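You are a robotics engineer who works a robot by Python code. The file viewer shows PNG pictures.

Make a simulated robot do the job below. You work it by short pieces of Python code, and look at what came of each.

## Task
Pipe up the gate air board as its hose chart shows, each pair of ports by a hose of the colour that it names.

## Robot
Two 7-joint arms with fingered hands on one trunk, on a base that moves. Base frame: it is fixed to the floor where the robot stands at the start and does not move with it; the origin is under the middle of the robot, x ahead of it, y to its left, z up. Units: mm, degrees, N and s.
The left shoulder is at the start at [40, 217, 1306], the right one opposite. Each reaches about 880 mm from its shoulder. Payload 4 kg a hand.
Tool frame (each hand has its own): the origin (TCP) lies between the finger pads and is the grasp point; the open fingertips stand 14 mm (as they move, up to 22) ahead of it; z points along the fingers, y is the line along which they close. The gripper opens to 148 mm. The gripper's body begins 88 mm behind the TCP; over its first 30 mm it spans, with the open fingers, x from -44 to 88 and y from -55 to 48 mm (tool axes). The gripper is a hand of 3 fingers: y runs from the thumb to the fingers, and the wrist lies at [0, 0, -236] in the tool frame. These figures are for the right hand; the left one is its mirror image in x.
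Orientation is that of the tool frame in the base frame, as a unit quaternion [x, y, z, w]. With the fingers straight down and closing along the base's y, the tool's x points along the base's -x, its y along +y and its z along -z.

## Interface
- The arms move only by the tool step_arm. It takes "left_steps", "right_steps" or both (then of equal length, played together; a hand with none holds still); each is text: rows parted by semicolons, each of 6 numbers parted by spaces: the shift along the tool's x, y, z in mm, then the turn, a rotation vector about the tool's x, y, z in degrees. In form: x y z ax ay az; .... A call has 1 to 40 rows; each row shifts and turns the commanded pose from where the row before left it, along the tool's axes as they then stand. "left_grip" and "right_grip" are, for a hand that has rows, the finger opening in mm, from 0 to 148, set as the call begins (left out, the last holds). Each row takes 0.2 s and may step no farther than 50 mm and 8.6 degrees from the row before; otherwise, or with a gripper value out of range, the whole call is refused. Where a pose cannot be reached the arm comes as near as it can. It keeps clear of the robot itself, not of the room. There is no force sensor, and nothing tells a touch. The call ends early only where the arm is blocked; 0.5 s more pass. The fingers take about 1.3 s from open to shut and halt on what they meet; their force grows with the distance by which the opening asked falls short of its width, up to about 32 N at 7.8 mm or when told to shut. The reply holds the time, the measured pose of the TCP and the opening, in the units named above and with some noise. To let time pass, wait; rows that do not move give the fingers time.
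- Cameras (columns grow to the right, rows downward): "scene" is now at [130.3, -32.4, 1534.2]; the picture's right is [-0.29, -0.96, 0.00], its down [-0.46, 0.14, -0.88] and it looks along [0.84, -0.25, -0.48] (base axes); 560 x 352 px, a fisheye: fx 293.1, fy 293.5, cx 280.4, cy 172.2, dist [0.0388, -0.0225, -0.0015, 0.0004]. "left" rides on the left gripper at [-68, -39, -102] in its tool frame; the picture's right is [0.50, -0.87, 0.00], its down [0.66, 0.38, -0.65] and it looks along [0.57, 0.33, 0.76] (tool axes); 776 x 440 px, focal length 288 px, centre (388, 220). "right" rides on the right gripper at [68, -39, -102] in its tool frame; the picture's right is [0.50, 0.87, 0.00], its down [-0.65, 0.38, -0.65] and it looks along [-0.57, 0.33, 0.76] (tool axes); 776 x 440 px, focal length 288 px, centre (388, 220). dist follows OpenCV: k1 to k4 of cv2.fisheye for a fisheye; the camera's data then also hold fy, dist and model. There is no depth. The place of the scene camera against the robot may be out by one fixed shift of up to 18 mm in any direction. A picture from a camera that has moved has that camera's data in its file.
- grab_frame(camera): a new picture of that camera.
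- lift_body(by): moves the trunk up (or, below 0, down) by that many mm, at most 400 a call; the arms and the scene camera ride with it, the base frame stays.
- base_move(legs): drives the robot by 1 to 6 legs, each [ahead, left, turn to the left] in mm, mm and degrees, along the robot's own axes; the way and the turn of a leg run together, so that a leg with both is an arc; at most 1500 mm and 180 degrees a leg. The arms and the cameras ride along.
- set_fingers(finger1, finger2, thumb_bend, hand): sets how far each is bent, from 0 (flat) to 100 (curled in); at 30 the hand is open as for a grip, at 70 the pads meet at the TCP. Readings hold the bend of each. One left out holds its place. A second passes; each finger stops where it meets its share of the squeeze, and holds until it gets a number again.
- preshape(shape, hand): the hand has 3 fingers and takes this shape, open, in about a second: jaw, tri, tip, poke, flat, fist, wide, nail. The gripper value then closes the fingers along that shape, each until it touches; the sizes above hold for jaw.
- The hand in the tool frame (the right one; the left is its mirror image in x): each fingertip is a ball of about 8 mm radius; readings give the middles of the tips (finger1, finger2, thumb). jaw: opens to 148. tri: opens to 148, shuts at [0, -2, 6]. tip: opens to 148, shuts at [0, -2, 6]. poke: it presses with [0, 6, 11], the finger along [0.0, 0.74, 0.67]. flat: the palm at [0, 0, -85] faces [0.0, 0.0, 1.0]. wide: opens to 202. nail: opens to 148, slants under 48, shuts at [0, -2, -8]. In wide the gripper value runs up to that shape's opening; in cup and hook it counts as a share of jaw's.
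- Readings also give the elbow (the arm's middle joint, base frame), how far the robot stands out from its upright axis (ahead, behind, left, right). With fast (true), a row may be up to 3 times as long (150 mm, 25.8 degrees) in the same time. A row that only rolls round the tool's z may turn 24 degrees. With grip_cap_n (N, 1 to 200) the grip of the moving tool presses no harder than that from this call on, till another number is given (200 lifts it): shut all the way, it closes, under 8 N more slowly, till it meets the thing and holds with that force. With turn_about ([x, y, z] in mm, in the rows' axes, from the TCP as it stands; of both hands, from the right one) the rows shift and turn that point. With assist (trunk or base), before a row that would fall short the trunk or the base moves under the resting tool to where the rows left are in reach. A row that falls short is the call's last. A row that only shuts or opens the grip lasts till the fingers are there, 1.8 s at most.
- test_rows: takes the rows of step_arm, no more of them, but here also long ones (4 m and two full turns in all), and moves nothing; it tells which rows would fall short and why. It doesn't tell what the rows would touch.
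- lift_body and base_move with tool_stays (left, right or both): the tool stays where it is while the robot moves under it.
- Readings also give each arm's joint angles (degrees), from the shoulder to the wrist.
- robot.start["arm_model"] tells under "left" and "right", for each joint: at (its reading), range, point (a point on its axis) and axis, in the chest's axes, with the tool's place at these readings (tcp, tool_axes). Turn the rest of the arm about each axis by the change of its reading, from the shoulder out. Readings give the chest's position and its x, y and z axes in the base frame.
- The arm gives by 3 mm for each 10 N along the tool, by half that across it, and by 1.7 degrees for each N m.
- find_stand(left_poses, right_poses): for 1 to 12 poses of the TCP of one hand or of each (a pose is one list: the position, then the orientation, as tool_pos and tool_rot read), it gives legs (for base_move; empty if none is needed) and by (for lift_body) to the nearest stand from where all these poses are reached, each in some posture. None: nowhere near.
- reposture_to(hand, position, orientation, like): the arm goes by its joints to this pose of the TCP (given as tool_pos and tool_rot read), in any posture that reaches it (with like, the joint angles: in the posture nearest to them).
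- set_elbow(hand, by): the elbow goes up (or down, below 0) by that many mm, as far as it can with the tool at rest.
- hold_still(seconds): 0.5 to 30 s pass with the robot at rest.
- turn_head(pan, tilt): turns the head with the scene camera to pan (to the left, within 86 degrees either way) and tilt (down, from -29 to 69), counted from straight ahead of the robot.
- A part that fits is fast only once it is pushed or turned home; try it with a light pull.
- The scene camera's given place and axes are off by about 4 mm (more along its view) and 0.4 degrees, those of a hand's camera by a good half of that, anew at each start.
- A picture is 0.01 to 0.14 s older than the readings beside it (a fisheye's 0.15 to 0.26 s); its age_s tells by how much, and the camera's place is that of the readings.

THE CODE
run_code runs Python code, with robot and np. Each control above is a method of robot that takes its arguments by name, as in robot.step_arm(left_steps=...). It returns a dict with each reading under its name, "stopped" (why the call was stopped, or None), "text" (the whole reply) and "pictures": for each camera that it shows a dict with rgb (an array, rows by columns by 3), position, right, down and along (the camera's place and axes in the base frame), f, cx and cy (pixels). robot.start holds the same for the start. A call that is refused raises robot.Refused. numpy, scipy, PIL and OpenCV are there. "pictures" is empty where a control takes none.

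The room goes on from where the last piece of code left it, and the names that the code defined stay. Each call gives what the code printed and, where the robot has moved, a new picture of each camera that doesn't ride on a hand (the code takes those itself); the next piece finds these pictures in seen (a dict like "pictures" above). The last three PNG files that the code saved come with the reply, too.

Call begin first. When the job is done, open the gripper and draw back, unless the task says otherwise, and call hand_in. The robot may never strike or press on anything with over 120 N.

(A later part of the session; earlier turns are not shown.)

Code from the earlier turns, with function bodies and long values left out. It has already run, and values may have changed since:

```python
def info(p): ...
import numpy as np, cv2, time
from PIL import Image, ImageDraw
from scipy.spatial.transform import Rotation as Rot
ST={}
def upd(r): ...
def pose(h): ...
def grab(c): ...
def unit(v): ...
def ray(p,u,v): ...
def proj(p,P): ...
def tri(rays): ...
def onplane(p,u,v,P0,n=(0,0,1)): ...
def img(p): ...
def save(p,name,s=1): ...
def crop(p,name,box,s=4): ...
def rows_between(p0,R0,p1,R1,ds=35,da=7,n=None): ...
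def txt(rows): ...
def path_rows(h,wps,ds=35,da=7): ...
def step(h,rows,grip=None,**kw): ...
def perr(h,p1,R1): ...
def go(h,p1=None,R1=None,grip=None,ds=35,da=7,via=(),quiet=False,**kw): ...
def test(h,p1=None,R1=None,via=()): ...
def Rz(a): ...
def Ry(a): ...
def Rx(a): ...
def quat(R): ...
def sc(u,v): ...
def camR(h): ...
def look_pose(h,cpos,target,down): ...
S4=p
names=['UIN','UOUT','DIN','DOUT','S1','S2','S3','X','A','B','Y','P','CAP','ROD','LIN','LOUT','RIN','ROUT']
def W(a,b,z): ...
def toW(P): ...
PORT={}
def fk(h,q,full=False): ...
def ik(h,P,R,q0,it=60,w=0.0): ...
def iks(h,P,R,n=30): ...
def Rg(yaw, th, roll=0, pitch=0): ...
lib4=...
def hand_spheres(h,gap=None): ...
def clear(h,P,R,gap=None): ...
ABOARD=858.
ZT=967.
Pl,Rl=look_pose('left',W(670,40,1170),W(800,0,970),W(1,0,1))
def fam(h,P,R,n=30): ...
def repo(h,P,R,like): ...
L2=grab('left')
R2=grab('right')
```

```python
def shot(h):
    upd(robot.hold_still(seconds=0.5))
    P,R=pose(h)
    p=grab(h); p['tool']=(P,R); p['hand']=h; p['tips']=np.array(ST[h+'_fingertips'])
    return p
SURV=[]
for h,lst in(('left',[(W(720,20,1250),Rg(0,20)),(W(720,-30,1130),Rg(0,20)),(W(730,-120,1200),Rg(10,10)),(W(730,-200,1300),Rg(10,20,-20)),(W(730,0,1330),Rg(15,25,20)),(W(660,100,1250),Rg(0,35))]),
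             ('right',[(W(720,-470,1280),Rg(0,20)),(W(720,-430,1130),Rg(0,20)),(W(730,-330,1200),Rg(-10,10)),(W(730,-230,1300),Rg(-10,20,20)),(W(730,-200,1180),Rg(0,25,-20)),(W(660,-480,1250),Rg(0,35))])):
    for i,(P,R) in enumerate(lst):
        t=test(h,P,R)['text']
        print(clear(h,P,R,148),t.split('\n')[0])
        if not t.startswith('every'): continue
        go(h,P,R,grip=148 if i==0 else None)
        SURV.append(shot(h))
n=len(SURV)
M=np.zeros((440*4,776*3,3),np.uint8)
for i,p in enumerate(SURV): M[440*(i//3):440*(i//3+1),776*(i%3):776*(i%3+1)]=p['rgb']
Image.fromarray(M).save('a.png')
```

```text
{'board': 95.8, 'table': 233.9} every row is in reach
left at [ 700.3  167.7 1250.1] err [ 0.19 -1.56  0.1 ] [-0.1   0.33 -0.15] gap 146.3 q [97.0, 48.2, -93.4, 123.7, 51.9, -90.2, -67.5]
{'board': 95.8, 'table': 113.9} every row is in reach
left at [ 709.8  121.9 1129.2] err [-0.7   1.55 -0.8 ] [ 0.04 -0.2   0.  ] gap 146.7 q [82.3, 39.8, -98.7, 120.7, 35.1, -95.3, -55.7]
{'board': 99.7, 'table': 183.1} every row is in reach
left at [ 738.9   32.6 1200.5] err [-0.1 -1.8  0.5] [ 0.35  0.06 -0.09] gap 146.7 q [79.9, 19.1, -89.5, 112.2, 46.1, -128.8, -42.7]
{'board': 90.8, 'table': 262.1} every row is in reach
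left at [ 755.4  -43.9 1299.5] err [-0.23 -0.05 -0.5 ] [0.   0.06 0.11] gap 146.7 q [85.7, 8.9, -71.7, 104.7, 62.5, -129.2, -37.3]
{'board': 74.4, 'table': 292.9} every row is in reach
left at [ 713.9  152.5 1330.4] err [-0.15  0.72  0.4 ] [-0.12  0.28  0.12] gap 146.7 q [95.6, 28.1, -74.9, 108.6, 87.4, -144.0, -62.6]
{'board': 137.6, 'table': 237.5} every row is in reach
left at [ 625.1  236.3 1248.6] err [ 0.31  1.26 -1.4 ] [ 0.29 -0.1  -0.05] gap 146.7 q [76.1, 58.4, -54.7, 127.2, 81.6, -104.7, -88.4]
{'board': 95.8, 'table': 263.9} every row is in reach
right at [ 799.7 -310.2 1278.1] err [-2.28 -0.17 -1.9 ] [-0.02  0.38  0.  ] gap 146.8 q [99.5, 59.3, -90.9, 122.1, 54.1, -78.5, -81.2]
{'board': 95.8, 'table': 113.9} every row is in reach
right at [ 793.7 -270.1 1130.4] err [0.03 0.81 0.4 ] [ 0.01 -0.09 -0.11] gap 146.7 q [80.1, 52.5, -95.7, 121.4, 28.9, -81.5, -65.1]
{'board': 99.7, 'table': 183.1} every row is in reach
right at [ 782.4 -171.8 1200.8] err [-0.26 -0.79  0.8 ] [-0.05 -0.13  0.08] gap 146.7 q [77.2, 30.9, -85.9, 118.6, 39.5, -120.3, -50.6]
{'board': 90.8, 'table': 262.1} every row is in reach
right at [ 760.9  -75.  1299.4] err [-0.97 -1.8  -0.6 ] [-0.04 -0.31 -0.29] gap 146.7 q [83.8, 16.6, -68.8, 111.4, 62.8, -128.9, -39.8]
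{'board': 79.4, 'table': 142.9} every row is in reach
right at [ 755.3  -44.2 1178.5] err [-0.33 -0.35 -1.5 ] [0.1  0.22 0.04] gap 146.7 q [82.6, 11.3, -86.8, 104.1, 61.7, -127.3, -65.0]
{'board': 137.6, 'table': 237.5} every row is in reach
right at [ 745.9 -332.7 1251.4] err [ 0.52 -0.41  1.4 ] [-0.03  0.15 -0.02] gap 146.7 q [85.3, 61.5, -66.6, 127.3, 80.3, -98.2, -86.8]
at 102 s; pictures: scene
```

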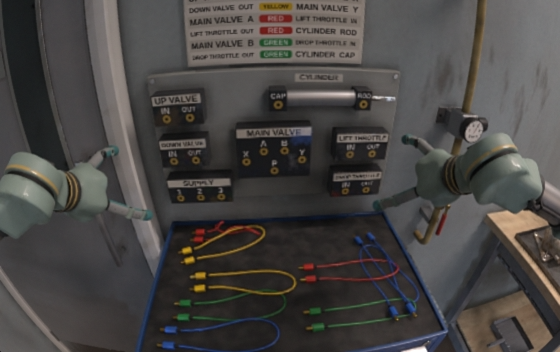

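```python
lib5=r'''
from scipy.optimize import least_squares
from scipy import ndimage as ndi
def sample(p,Pts):
    uv=proj(p,Pts).astype(np.float32)
    return cv2.remap(np.asarray(p['rgb']).astype(np.float32),uv[...,0]-0.5,uv[...,1]-0.5,cv2.INTER_LINEAR,borderValue=0)
def patch(p,C,e1,e2,half,res):
    h1,h2=(half,half) if np.isscalar(half) else half
    g1=np.arange(-h1,h1+1e-6,res); g2=np.arange(-h2,h2+1e-6,res); U,V=np.meshgrid(g1,g2)
    return sample(p,C+U[...,None]*e1+V[...,None]*e2)
RING=11.0
def find_ring(p,X,search=10):
    e1,e2=W(0,-1,0),np.array([0,0,-1.]); res=0.25; half=search+RING+4
    if (X-p['position'])@p['along']<40: return None
    A=patch(p,X,e1,e2,half,res); Y=(A[...,0]+A[...,1])/2-A[...,2]
    Y=np.clip(Y,0,None)*(A[...,0]>A[...,1])*(A[...,1]>0.55*A[...,0])
    g=np.arange(-(RING+3),RING+3+1e-6,res); r=np.hypot(*np.meshgrid(g,g))
    T=((r<RING)&(r>6)).astype(np.float32)
    m=cv2.matchTemplate(Y.astype(np.float32),T,cv2.TM_CCOEFF_NORMED); _,sc,_,loc=cv2.minMaxLoc(m)
    c=np.array(loc)*res-search-1
    ang=np.radians(np.arange(0,360,6)); rr=np.arange(8,14.01,0.1); 
    for it in range(2):
        pts=[]
        for a in ang:
            d=np.array([np.cos(a),np.sin(a)]); q=(c+rr[:,None]*d+half)/res
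            v=ndi.map_coordinates(Y,[q[:,1],q[:,0]],order=1)
            hi,lo=v[:8].mean(),v[-8:].mean()
            if hi-lo<25: continue
            k=np.where(v<(hi+lo)/2)[0]; k=k[k>3]
            if len(k)==0: continue
            pts.append(c+rr[k[0]]*d)
        if len(pts)<20: return None
        pts=np.array(pts)
        f=least_squares(lambda x:np.linalg.norm(pts-x[:2],axis=1)-x[2],np.r_[c,RING],loss='cauchy',f_scale=0.2)
        c=f.x[:2]
    inl=(np.abs(f.fun)<0.5).sum()
    Xc=X+c[0]*e1+c[1]*e2
    return dict(uv=proj(p,Xc),X=Xc,r=f.x[2],score=sc,inl=int(inl))
'''
open('lib5.py','w').write(lib5); exec(lib5)
OBS=[]
for i,p in enumerate(SURV):
    for n in names:
        X=PORT[n].copy(); w=toW(X); X=W(860,w[1],w[2])
        if np.linalg.norm(X-p['position'])>400: continue
        u,v=proj(p,X)
        if not(5<u<771 and 5<v<435): continue
        f=find_ring(p,X,12)
        if f and f['score']>0.7 and f['inl']>40:
            OBS.append((i,n,f)); print(i,n,toW(f['X']),round(f['r'],2),round(f['score'],2),f['inl'])
Ps=[]
for k in range(8):
    upd(robot.hold_still(seconds=0.5)); Ps.append(np.r_[ST['right_tool_pos'],np.array(ST['right_tool_rot'])*1000])
print(np.array(Ps))
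Image.fromarray(M).resize((1552,1173)).save('a.png')
```

```text
0 DIN [ 860.     21.74 1209.  ] 10.49 0.87 60
0 DOUT [ 860.   -38.3 1209.1] 10.48 0.85 60
0 S1 [ 860.     24.1  1090.72] 10.67 0.84 60
0 S2 [ 860.    -34.73 1091.01] 10.75 0.8 60
0 S3 [ 860.    -93.51 1091.32] 10.89 0.79 60
0 X [ 860.   -170.36 1198.48] 10.87 0.79 60
0 A [ 860.   -216.24 1226.23] 10.81 0.78 60
1 S2 [ 860.    -31.76 1100.22] 10.37 0.85 60
1 S3 [ 860.    -90.36 1100.25] 10.49 0.85 60
1 P [ 860.   -239.26 1176.98] 10.45 0.78 60
2 S3 [ 860.    -82.48 1097.84] 10.5 0.86 60
2 X [ 860.   -159.42 1204.47] 10.48 0.86 60
2 A [ 860.   -205.14 1231.94] 10.39 0.85 60
2 B [ 860.   -258.03 1231.85] 10.44 0.82 60
2 Y [ 860.   -303.31 1204.32] 10.59 0.82 60
2 P [ 860.   -231.47 1174.55] 10.53 0.84 60
3 X [ 860.   -155.26 1198.21] 10.46 0.86 60
3 A [ 860.   -201.16 1225.83] 10.36 0.84 60
3 B [ 860.   -254.38 1225.84] 10.47 0.84 60
3 Y [ 860.   -299.85 1198.26] 10.63 0.83 60
3 P [ 860.   -227.64 1168.28] 10.57 0.84 60
3 CAP [ 860.   -238.92 1348.44] 10.37 0.86 60
3 ROD [ 860.   -449.99 1347.72] 10.66 0.77 58
4 UIN [ 860.     25.6  1320.91] 10.26 0.84 60
4 UOUT [ 860.    -34.04 1321.03] 10.35 0.85 60
4 DIN [ 860.     25.82 1203.98] 10.57 0.82 60
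4 DOUT [ 860.    -33.62 1204.22] 10.65 0.82 60
4 S1 [ 860.     28.18 1087.62] 10.95 0.73 60
4 S2 [ 860.    -30.04 1088.06] 10.96 0.73 47
4 X [ 860.   -164.34 1194.41] 10.8 0.79 58
5 UIN [ 860.     16.73 1326.37] 10.25 0.81 54
5 DIN [ 860.     17.03 1209.61] 10.41 0.83 60
5 DOUT [ 860.    -42.18 1209.63] 10.51 0.82 60
5 S1 [ 860.     19.37 1092.79] 10.71 0.79 60
8 RIN [ 860.   -415.22 1095.37] 10.29 0.8 60
[[ 745.1 -334.  1250.7  689.  -559.   291.  -358. ]
 [ 745.2 -333.9 1250.6  689.  -559.   290.  -358. ]
 [ 745.1 -333.9 1250.6  689.  -559.   290.  -358. ]
 [ 745.1 -333.9 1250.6  689.  -559.   290.  -358. ]
 [ 745.1 -333.9 1250.6  689.  -559.   290.  -358. ]
 [ 745.1 -333.9 1250.6  689.  -559.   290.  -358. ]
 [ 745.1 -333.9 1250.6  689.  -559.   290.  -358. ]
 [ 745.1 -333.9 1250.6  689.  -559.   290.  -358. ]]
at 106 s; pictures: scene, a.png
```

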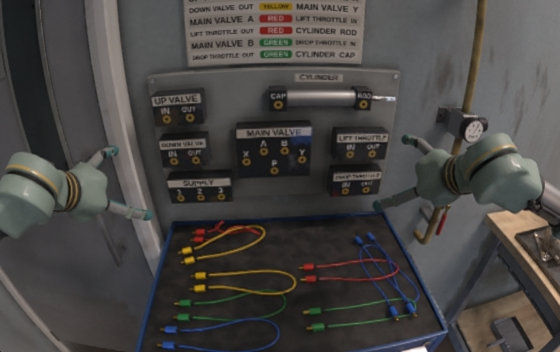

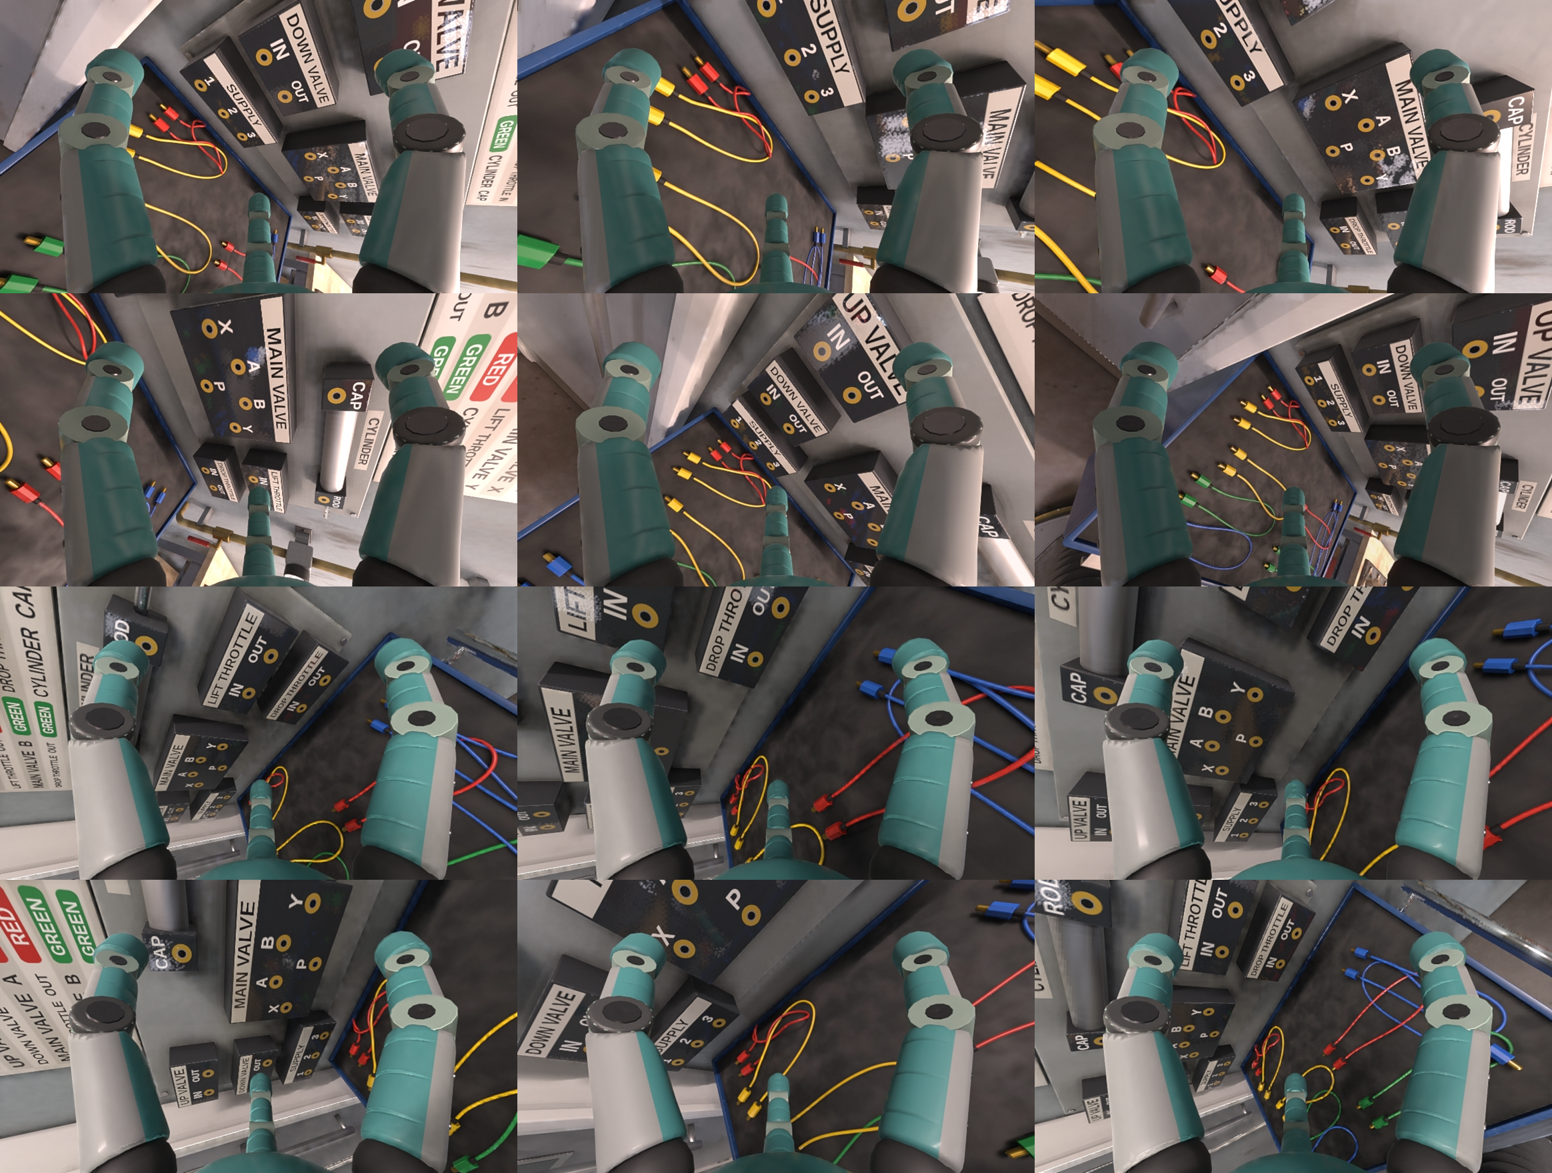

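```python
lib5=lib5.replace("*(A[...,0]>A[...,1])*(A[...,1]>0.55*A[...,0])","*(A[...,0]>0.85*A[...,1])*(A[...,1]>0.55*A[...,0])").replace("hi-lo<25","hi-lo<15").replace("RING=11.0","RING=10.2").replace("np.arange(8,14.01,0.1)","np.arange(7.5,13.01,0.1)")
open('lib5.py','w').write(lib5); exec(lib5)
for n in names:
    rs=[ray(SURV[i],*f['uv']) for i,m,f in OBS if m==n]
    if len(rs)>=3: X,e=tri(rs); print(n,toW(X),np.round(e,1))
def detect_all(pics,aplane=None,search=14):
    O=[]
    for i,p in enumerate(pics):
        for n in names:
            X=PORT[n].copy()
            if aplane: w=toW(X); X=W(aplane,w[1]+5,w[2]+6)
            if np.linalg.norm(X-p['position'])>400: continue
            u,v=proj(p,X)
            if not(5<u<771 and 5<v<435): continue
            f=find_ring(p,X,search)
            if f and f['score']>0.7 and f['inl']>45: O.append((i,n,f))
    return O
OBS=detect_all(SURV,853)
for n in names:
    rs=[(i,ray(SURV[i],*f['uv'])) for i,m,f in OBS if m==n]
    if len(rs)>=2: X,e=tri([r for i,r in rs]); print(n,toW(X),[i for i,r in rs],np.round(e,1))
    else: print(n,len(rs))
```

```text
DIN [ 847.68   25.1  1215.92] [0.6 0.8 0.8]
DOUT [ 847.63  -31.23 1216.04] [0.5 1.  0.8]
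S1 [ 848.11   27.27 1104.42] [1.  1.3 1. ]
S2 [ 848.41  -27.83 1104.95] [1.3 0.5 1. ]
S3 [ 845.48  -81.71 1106.98] [0.4 0.3 0.6]
X [ 846.94 -154.05 1207.05] [1.1 0.6 0.6 1.2]
A [ 845.48 -196.51 1233.17] [0.6 0.5 0.3]
P [ 846.21 -221.84 1178.92] [0.5 0.6 0.3]
UIN [ 846.5    24.91 1327.35] [4, 5] [0.4 0.4]
UOUT 1
DIN [ 847.64   25.11 1215.95] [0, 4, 5] [0.6 0.8 0.8]
DOUT [ 847.69  -31.27 1216.03] [0, 4, 5] [0.6 1.  0.8]
S1 [ 847.92   27.25 1103.53] [0, 4, 5, 10] [0.4 1.9 1.2 2.2]
S2 [ 847.71  -27.44 1104.85] [0, 1, 2, 4, 10] [0.7 0.9 1.6 1.5 2.6]
S3 [ 846.51  -82.98 1104.62] [0, 1, 2, 9, 10] [0.6 1.5 2.3 3.1 1.2]
X [ 847.77 -154.9  1204.49] [0, 2, 3, 4, 8, 9, 10] [1.4 2.7 1.8 2.4 2.6 3.4 1.5]
A [ 847.63 -197.88 1230.71] [0, 2, 3, 4, 8, 9, 10] [1.5 2.6 1.5 2.4 2.8 3.3 1.7]
B [ 848.17 -248.24 1230.1 ] [2, 3, 4, 6, 8, 9] [3.1 1.7 2.6 2.9 1.9 2.8]
Y [ 847.34 -291.26 1203.81] [2, 3, 6, 8, 9, 11] [3.3 2.2 2.  1.2 1.8 1.5]
P [ 847.   -222.98 1176.74] [1, 2, 3, 8, 9, 10] [1.6 2.3 1.5 2.6 2.4 1. ]
CAP [ 848.2  -232.15 1344.7 ] [3, 8, 9] [3.6 1.6 2.4]
ROD [ 847.57 -432.38 1344.95] [3, 6, 11] [2.6 1.7 1.2]
LIN [ 847.91 -412.64 1213.59] [3, 6, 7, 11] [2.4 1.2 1.6 0.6]
LOUT [ 845.26 -473.6  1215.06] [6, 11] [0.5 0.5]
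RIN [ 847.31 -413.3  1103.6 ] [6, 7, 8, 11] [0.9 1.1 0.5 0. ]
ROUT [ 849.11 -472.49 1102.75] [6, 7, 11] [1.1 1.1 0.1]
at 106 s; pictures: none, as the robot has not moved
```

```python
lib6=r'''
def camM(p):
    M=np.stack([p['right'],p['down'],p['along']],1); U,_,Vt=np.linalg.svd(M); return U@Vt
def corr(p,x):
    # x: 3 shifts (camera axes, mm), 3 turns (deg)
    M=camM(p); q=dict(p); q['position']=np.array(p['position'])+M@x[:3]
    M=M@Rot.from_rotvec(np.radians(x[3:6])).as_matrix(); q['right'],q['down'],q['along']=M.T
    return q
def ba(pics,OBS,sp=0.5,sa=0.1):
    n=len(pics); idx={m:i for i,m in enumerate(names)}
    def unpack(x):
        pl=x[:3]; bz=x[3:39].reshape(18,2); mt=x[39:51].reshape(2,6); nz=x[51:].reshape(n,6)
        X=np.array([W(pl[0]+pl[1]*(b+220)/1000+0*pl[2],b,z) for b,z in bz]); return pl,X,mt,nz
    def res(x):
        pl,X,mt,nz=unpack(x)
        cams=[corr(p,mt[int(p['hand']=='right')]+nz[i]) for i,p in enumerate(pics)]
        r=[(proj(cams[i],X[idx[m]])-f['uv'])/0.2 for i,m,f in OBS]
        return np.r_[np.ravel(r),(mt/[2.5,2.5,2.5,.25,.25,.25]).ravel(),(nz/[sp,sp,sp,sa,sa,sa]).ravel(),pl[2]]
    x0=np.r_[847,0,0,np.array([toW(PORT[m])[1:] for m in names]).ravel(),np.zeros(12+6*n)]
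    f=least_squares(res,x0,loss='soft_l1'); pl,X,mt,nz=unpack(f.x)
    cov=np.linalg.inv(f.jac.T@f.jac); sd=np.sqrt(np.diag(cov))
    print('rms px',0.2*np.sqrt(np.mean(f.fun[:2*len(OBS)]**2)),'plane',pl,sd[:2]); print('mount',mt,'\nsd',sd[39:51]); print('noise rms',np.sqrt((nz**2).mean(0)))
    return dict(zip(names,X)),mt,nz
'''
open('lib6.py','w').write(lib6); exec(lib6)
PORT,MT,nz=ba(SURV,OBS)
for n in names: print(n,toW(PORT[n]))
print(nz)
for p in SURV:
    P,R=p['tool']; print(p['hand'],R.T@(p['position']-P),np.degrees(Rot.from_matrix(camR(p['hand']).T@R.T@camM(p)).as_rotvec()))
```

```text
rms px 0.02976005802536427 plane [847.23  -6.06   0.  ] [1.2  1.88]
mount [[-2.78 -1.67  0.8  -0.09  0.04 -0.08]
 [-1.32  1.39 -0.89 -0.04 -0.25  0.21]] 
sd [1.09 1.13 1.22 0.11 0.1  0.1  0.94 1.19 1.11 0.11 0.1  0.11]
noise rms [0.33 0.25 0.24 0.06 0.05 0.03]
UIN [ 845.73   27.71 1324.74]
UOUT [ 846.07  -28.35 1324.76]
DIN [ 845.72   27.77 1214.56]
DOUT [ 846.06  -28.31 1214.55]
S1 [ 845.71   29.79 1104.39]
S2 [ 846.05  -25.23 1104.4 ]
S3 [ 846.38  -80.24 1104.37]
X [ 846.82 -152.44 1204.49]
A [ 847.08 -195.5  1230.4 ]
B [ 847.38 -245.63 1230.37]
Y [ 847.64 -288.67 1204.4 ]
P [ 847.23 -220.57 1176.34]
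CAP [ 847.29 -230.72 1345.63]
ROD [ 848.5  -430.83 1345.66]
LIN [ 848.38 -410.71 1214.42]
LOUT [ 848.75 -470.76 1214.45]
RIN [ 848.38 -410.7  1104.07]
ROUT [ 848.75 -470.73 1104.12]
[[ 0.34 -0.04  0.2   0.03  0.02  0.02]
 [ 0.05 -0.05 -0.14  0.01  0.02  0.01]
 [-0.34  0.23  0.45 -0.05 -0.05 -0.02]
 [ 0.2  -0.32 -0.05  0.03  0.06 -0.05]
 [-0.72  0.4  -0.32 -0.15 -0.11  0.03]
 [ 0.1  -0.24 -0.04  0.06  0.03 -0.  ]
 [-0.26  0.14  0.14  0.02 -0.03 -0.03]
 [ 0.37 -0.31 -0.29  0.06  0.03  0.05]
 [-0.22  0.42  0.09 -0.07 -0.02 -0.06]
 [-0.44 -0.11 -0.04  0.02 -0.08  0.  ]
 [ 0.21  0.14 -0.28 -0.    0.03  0.01]
 [ 0.24 -0.19  0.34 -0.04  0.02  0.06]]
left [ -68.38  -38.61 -103.99] [-0.04 -0.03  0.01]
left [ -67.44  -38.73 -103.23] [-0.02 -0.01  0.06]
left [ -69.63  -40.05 -103.01] [-0.03 -0.02  0.02]
left [ -68.29  -40.23 -102.74] [-0.09 -0.11  0.06]
left [ -69.48  -39.25 -100.56] [ 0.18  0.14 -0.03]
left [ -68.22  -38.41 -102.47] [-0.08 -0.07  0.12]
right [  67.73  -38.51 -102.43] [0.12 0.11 0.11]
right [  67.23  -39.11 -102.29] [ 0.03  0.09 -0.11]
right [  69.55  -38.75 -102.5 ] [ 0.25 -0.04  0.08]
right [  69.48  -38.21 -102.  ] [-0.08  0.04  0.02]
right [  67.65  -40.43 -102.23] [ 0.03  0.03 -0.02]
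right [  66.94  -38.65 -102.36] [0.19 0.05 0.01]
at 106 s; pictures: none, as the robot has not moved
```

```python
for sp,sa in((0.01,0.002),(0.8,0.002),(0.01,0.1)):
    print(sp,sa); _=ba(SURV,OBS,sp,sa)
def cshot(h):
    p=shot(h); return corr(p,MT[int(h=='right')])
# close look at the green plugs near the front with the right camera
P,R=W(600,-330,1060),Rg(45,50)
print(clear('right',P,R,148),test('right',P,R,via=[(W(620,-400,1200),Rg(0,35))])['text'])
for uv in [(943,930),(954,978),(925,799),(932,832),(511,986),(503,1031),(553,905),(549,948),(600,822),(597,860),(557,746),(567,776),(600,691),(595,713),(1077,716),(1112,705),(1180,929),(1231,918)]:
    print(uv,toW(onplane(S4,uv[0]/3,uv[1]/3,968)))
```

```text
0.01 0.002
rms px 0.575067757220859 plane [846.57  -5.26   0.  ] [0.42 0.71]
mount [[-3.75 -0.7   0.2   0.1   0.34  0.17]
 [-2.4  -0.85 -0.96 -0.54 -0.28  0.23]] 
sd [0.58 0.53 0.49 0.1  0.1  0.06 0.48 0.57 0.34 0.08 0.07 0.05]
noise rms [0. 0. 0. 0. 0. 0.]
0.8 0.002
rms px 0.05040043705856209 plane [847.18  -7.22   0.  ] [1.36 1.6 ]
mount [[-2.47 -1.29  0.73 -0.02  0.02 -0.09]
 [-1.23  1.01 -0.81 -0.12 -0.3   0.21]] 
sd [1.37 1.35 1.39 0.09 0.09 0.1  1.26 1.38 1.37 0.09 0.09 0.1 ]
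noise rms [0.63 0.53 0.36 0.   0.   0.  ]
0.01 0.1
rms px 0.07043355490736998 plane [847.51  -5.16   0.  ] [0.85 1.63]
mount [[-3.38 -2.25  1.08 -0.15  0.09 -0.05]
 [-1.34  1.22 -0.76 -0.04 -0.19  0.24]] 
sd [0.68 0.71 0.9  0.11 0.08 0.09 0.44 0.84 0.73 0.09 0.08 0.09]
noise rms [0.   0.   0.   0.12 0.1  0.06]
{'board': 202.4, 'table': 53.5} every row is in reach
right fingertips at the last pose, as now bent (base frame): [[700.0, -258.0, 1030.0], [581.0, -181.0, 1029.0], [692.0, -141.0, 1109.0]]
(943, 930) [ 578.78 -302.5   968.  ]
(954, 978) [ 536.94 -303.68  968.  ]
(925, 799) [ 709.54 -308.86  968.  ]
(932, 832) [ 673.43 -309.05  968.  ]
(511, 986) [541.63  10.9  968.  ]
(503, 1031) [504.19  11.04 968.  ]
(553, 905) [615.38 -10.62 968.  ]
(549, 948) [575.84 -13.08 968.  ]
(600, 822) [700.05 -38.17 968.  ]
(597, 860) [659.96 -40.39 968.  ]
(557, 746) [790.86  13.62 968.  ]
(567, 776) [753.19  -1.8  968.  ]
(600, 691) [865.94 -16.75 968.  ]
(595, 713) [834.52 -16.16 968.  ]
(1077, 716) [ 793.72 -467.26  968.  ]
(1112, 705) [ 803.91 -506.13  968.  ]
(1180, 929) [ 549.82 -480.44  968.  ]
(1231, 918) [ 550.56 -524.77  968.  ]
at 106 s; pictures: scene
```

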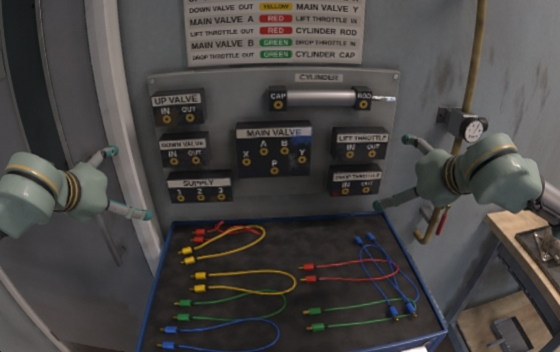

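```python
PSI_B=12+np.degrees(0.0061)   # board normal heading
GP=[]
for P,R in[(W(600,-330,1060),Rg(45,50)),(W(560,-300,1040),Rg(90,40)),(W(570,-310,1015),Rg(90,35))]:
    t=test('right',P,R)['text']; print(clear('right',P,R,100),t.split('\n')[0])
    if not t.startswith('every'): continue
    go('right',P,R,grip=100); GP.append(cshot('right'))
for i,p in enumerate(GP): save(p,'g%d.png'%i,2)
```

```text
{'board': 214.0, 'table': 61.3} every row is in reach
right at [ 657.2 -197.1 1060.7] err [1.7  0.94 0.7 ] [ 0.21 -0.08  0.12] gap 98.1 q [66.7, 53.6, -73.1, 123.6, 79.4, -68.9, -134.8]
{'board': 206.0, 'table': 38.4} every row is in reach
right at [ 609.1 -176.7 1040. ] err [-1.04  0.31  0.  ] [ 0.01 -0.24 -0.07] gap 98.2 q [30.7, 16.5, -3.0, 105.1, 131.8, -143.0, -173.3]
{'board': 196.0, 'table': 12.3} every row is in reach
right at [ 621.5 -183.9 1014.8] err [-0.5   0.82 -0.2 ] [-0.16 -0.11  0.11] gap 98.2 q [28.9, 9.6, 7.4, 98.2, 137.5, -156.2, -173.4]
at 115 s; pictures: scene, g0.png, g1.png, g2.png
```

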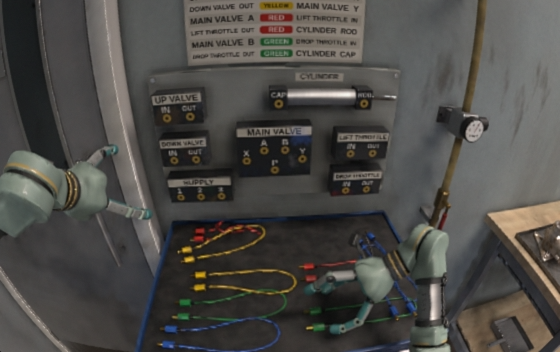

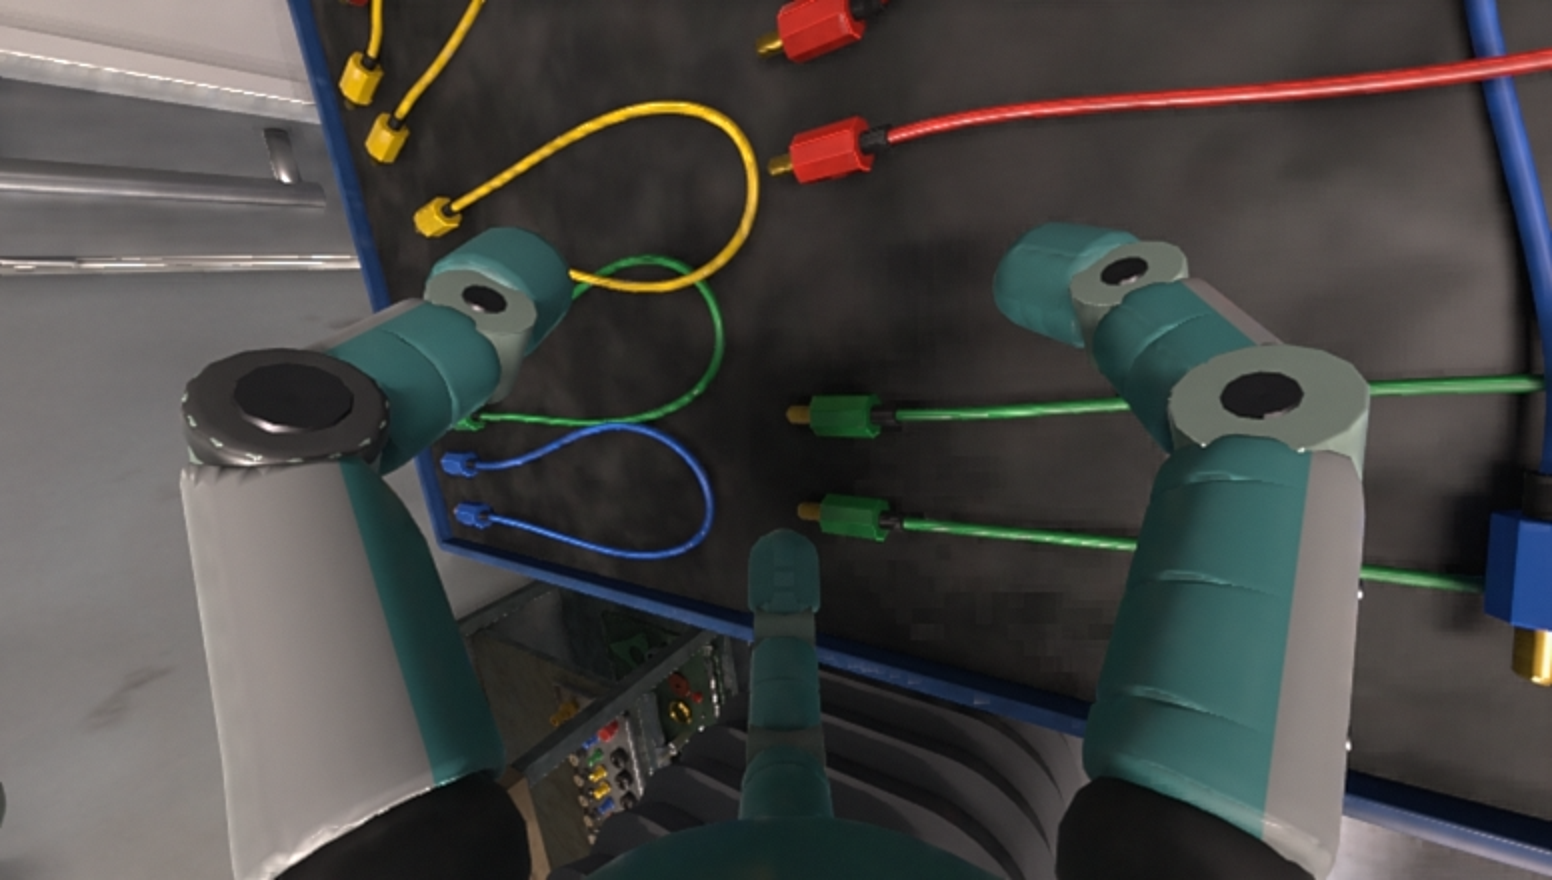

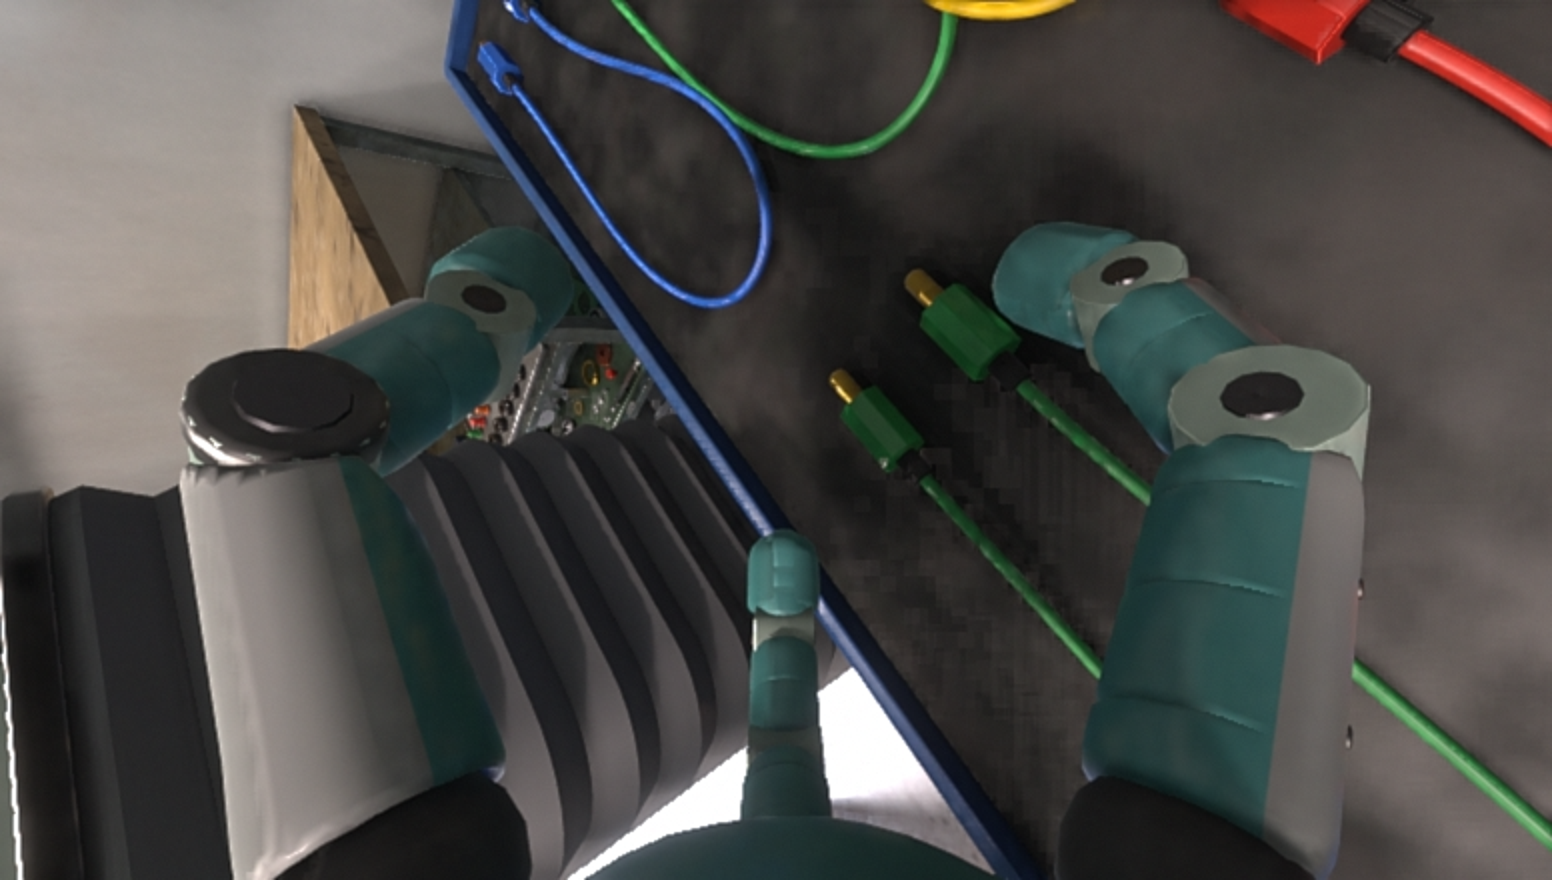

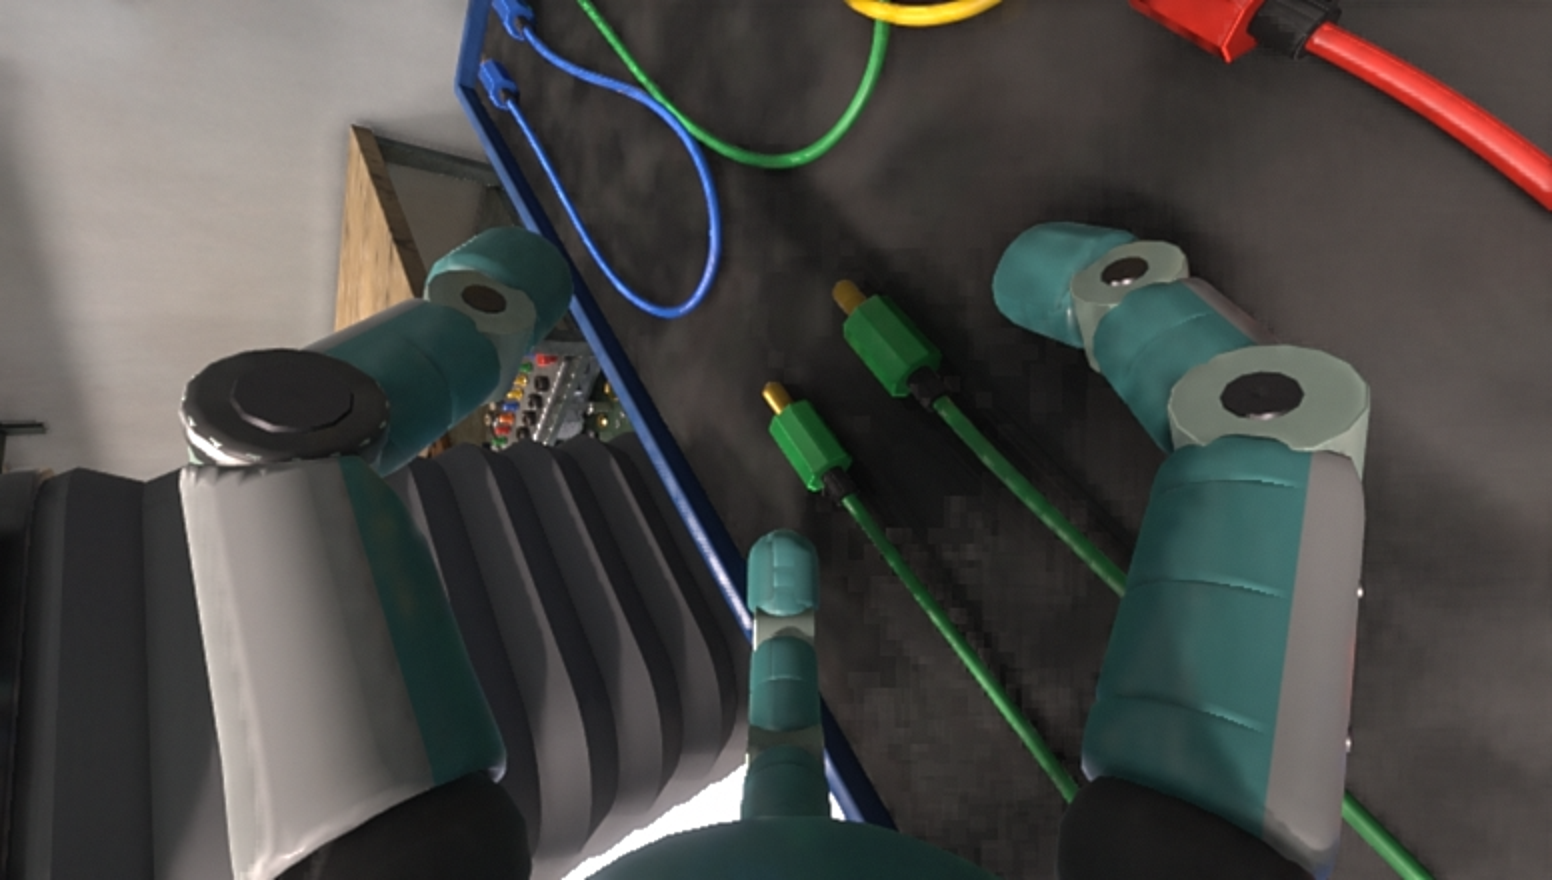

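```python
print(toW(ST['right_elbow']))
for pts in[[(787,413),(909,272),(840,282)],[(897,415),(1022,386),(940,403)],[(799,510),(834,371),(767,383)],[(904,524),(925,480),(846,499)]]:
    X,e=tri([ray(p,u/2,v/2) for p,(u,v) in zip(GP,pts)]); print(toW(X),np.round(e,1))
ims=[]
for p in GP:
    A=patch(p,W(560,-290,978),W(0,-1,0),W(-1,0,0),(45,40),0.16); ims.append(A)
im=Image.fromarray(np.clip(np.hstack(ims)*1.5,0,255).astype(np.uint8)); im=im.resize((1560,int(im.height*1560/im.width))); im.save('a.png')
crop(GP[2],'b.png',(360,120,500,270),8)
```

```text
[ 329.42 -470.78 1005.4 ]
[ 577.31 -265.94  963.73] [2.  1.4 0.6]
[ 578.89 -318.96  970.4 ] [2.2 1.2 1.1]
[ 533.94 -266.98  965.55] [1.7 1.7 0.2]
[ 536.42 -318.87  970.61] [2.2 1.6 0.7]
at 115 s; pictures: a.png, b.png
```

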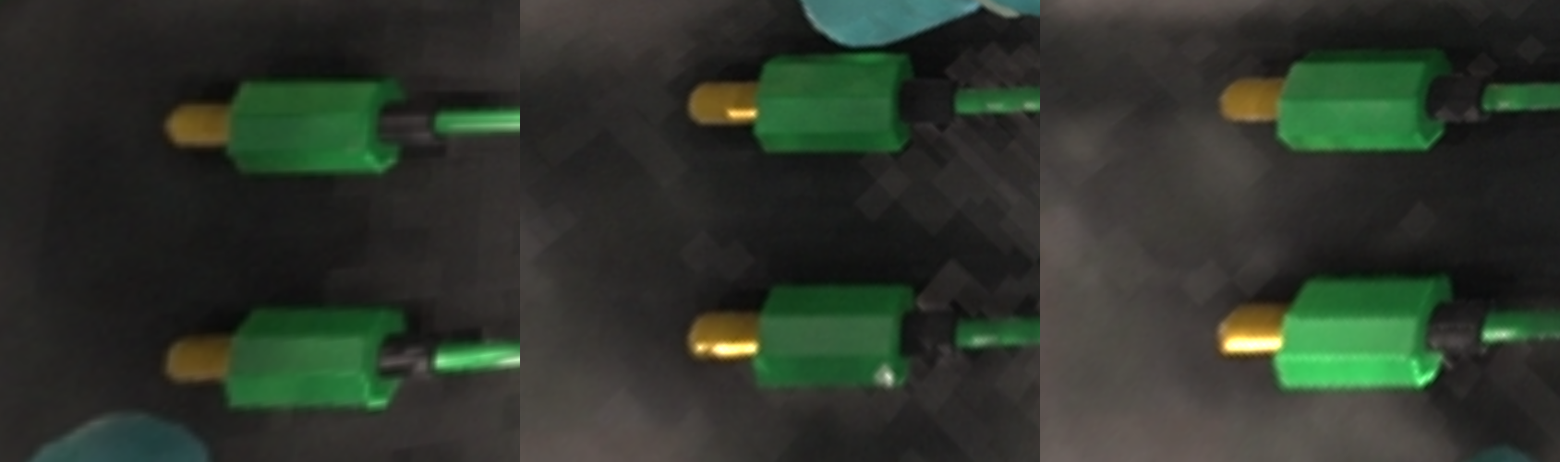

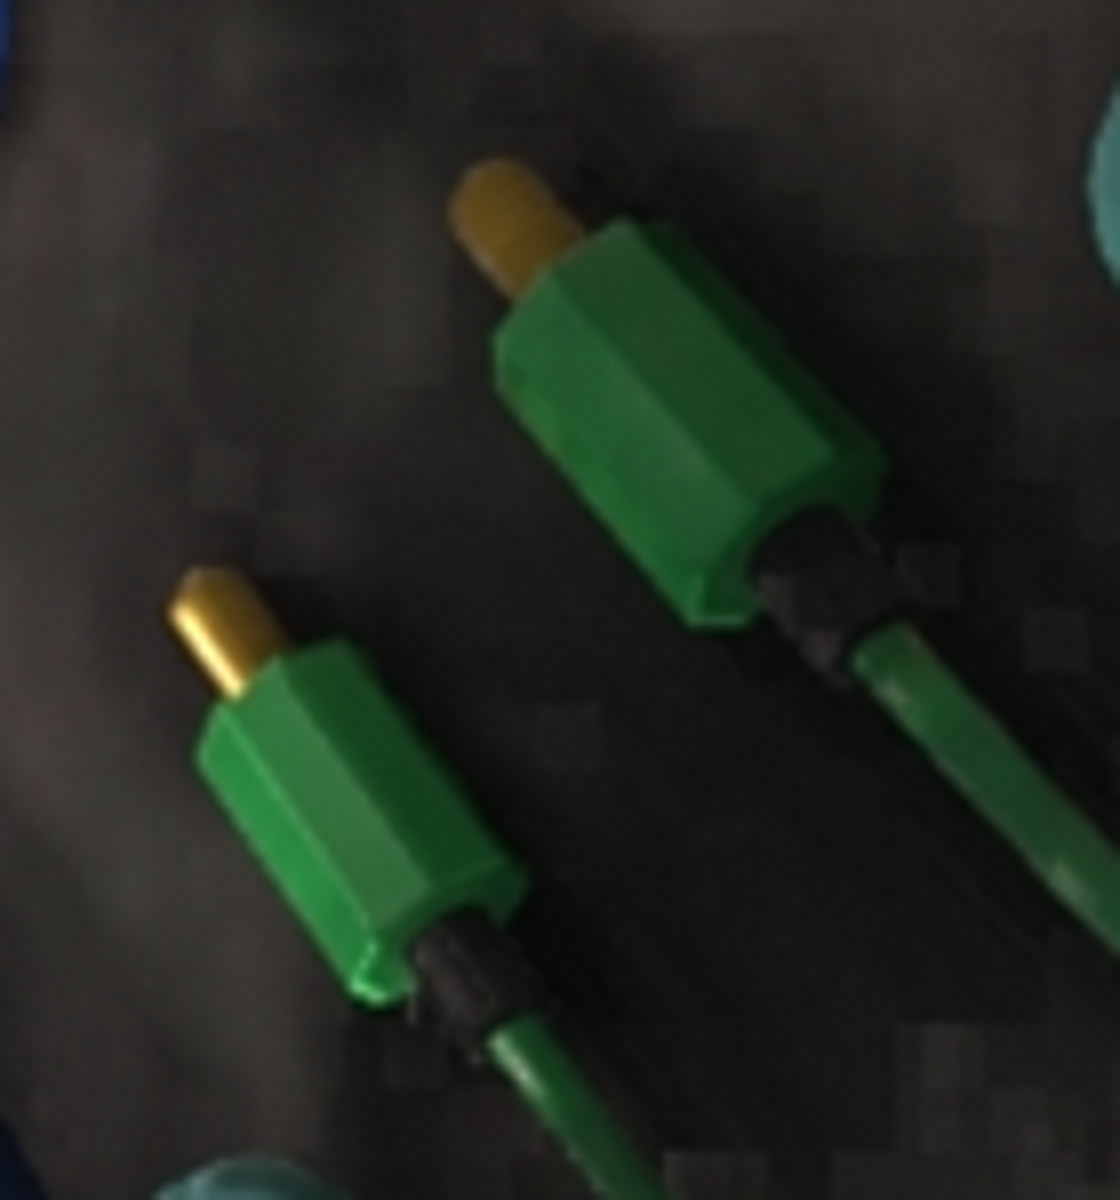

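```python
go('right',W(600,-400,1200),Rg(30,35),via=[(W(570,-310,1100),Rg(90,35))])
def scan(h,P,R,sign,q3s=(-130,-110,-90,-70,-50,-30)):
    # solutions with q3 pinned, ignoring wrist limits
    out=[]
    for q3 in q3s:
        best=None
        for q5,q7 in((-120,-60),(-120,60),(60,-60),(120,120),(-170,120),(0,180)):
            def f(x):
                q=np.r_[x[:2],q3,x[2:]]; p,r=fk(h,q); return np.r_[p-P,300*Rot.from_matrix(r@R.T).as_rotvec()]
            s=least_squares(f,[80,25,80,q5,80*sign,q7],max_nfev=30)
            if s.cost<1:
                q=np.r_[s.x[:2],q3,s.x[2:]]; q=(q+180)%360-180
                if q[5]*sign>0 and q[3]>0: best=q; break
        if best is not None: out.append(best); print('    ',best.round(),'elbow z %.0f'%fk(h,best,True)[2][3][2])
    return out
print('shoulder',toW(fk('right',ST['right_joint angles'],True)[2][1]))
for lab,P,R in[('ins',W(825,-250,1200),Rg(0,25)),('ins',W(825,-400,1200),Rg(0,25)),('ins',W(825,-550,1200),Rg(0,25)),('pick',W(550,-300,975),Rg(90,35)),('pick',W(550,-500,975),Rg(90,35)),('pick',W(800,-200,975),Rg(90,35))]:
    for sg in(1,-1):
        print(lab,toW(P),sg); scan('right',P,R,sg,(-110,-80,-50))
```

```text
right at [ 671.  -267.  1201.3] err [ 0.95 -0.49  1.3 ] [ 0.07  0.19 -0.47] gap 98.2 q [40.3, 27.8, 0.8, 134.9, 108.0, -138.8, -114.0]
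shoulder [ 130.31 -404.2  1305.25]
ins [ 825. -250. 1200.] 1
     [ 102.   18. -110.   89. -168.   75.   75.] elbow z 1369
     [ 83.  19. -80.  89. 176.  88.  48.] elbow z 1267
     [ 65.  11. -50.  89. 158.  96.  20.] elbow z 1170
ins [ 825. -250. 1200.] -1
     [ 102.   18. -110.   89.   54.  -75.  -63.] elbow z 1369
     [ 83.  19. -80.  89.  48. -88. -80.] elbow z 1267
     [  65.   11.  -50.   89.   37.  -96. -101.] elbow z 1170
ins [ 825. -400. 1200.] 1
     [ 102.   38. -110.   96. -167.   62.   71.] elbow z 1359
     [  83.   39.  -80.   96. -173.   73.   48.] elbow z 1273
     [ 65.  32. -50.  95. 177.  84.  23.] elbow z 1187
ins [ 825. -400. 1200.] -1
     [ 102.   38. -110.   95.   47.  -62.  -75.] elbow z 1359
     [ 83.  39. -80.  95.  48. -73. -91.] elbow z 1273
     [  65.   32.  -50.   95.   46.  -84. -108.] elbow z 1187
ins [ 825. -550. 1200.] 1
     [ 102.   53. -110.   90. -154.   42.   61.] elbow z 1345
     [  83.   54.  -80.   89. -155.   52.   40.] elbow z 1282
     [  65.   49.  -50.   89. -160.   64.   21.] elbow z 1215
ins [ 825. -550. 1200.] -1
     [ 102.   53. -110.   89.   47.  -41.  -97.] elbow z 1345
     [  83.   54.  -80.   89.   52.  -52. -112.] elbow z 1282
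     [  65.   49.  -50.   89.   54.  -64. -125.] elbow z 1215
pick [ 550. -300.  975.] 1
     [  78.   51. -110.   98.  -45.   38.  -97.] elbow z 1244
     [ 58.  52. -80.  98. -73.  52. -84.] elbow z 1179
     [ 40.  46. -50.  98. -96.  72. -82.] elbow z 1109
pick [ 550. -300.  975.] -1
     [  78.   51. -110.   98.  154.  -38.  103.] elbow z 1244
     [ 58.  52. -80.  98. 134. -52. 124.] elbow z 1179
     [ 40.  46. -50.  98. 124. -72. 138.] elbow z 1109
pick [ 550. -500.  975.] 1
     [  77.   64. -110.   76.  -45.   74. -132.] elbow z 1255
     [  59.   64.  -80.   76.  -62.   81. -124.] elbow z 1214
     [  41.   60.  -50.   76.  -81.   92. -120.] elbow z 1167
pick [ 550. -500.  975.] -1
     [  77.   64. -110.   76.  177.  -74.   90.] elbow z 1255
     [ 59.  64. -80.  76. 164. -81. 102.] elbow z 1214
     [ 41.  60. -50.  76. 153. -92. 115.] elbow z 1167
pick [ 800. -200.  975.] 1
pick [ 800. -200.  975.] -1
at 118 s; pictures: scene
```

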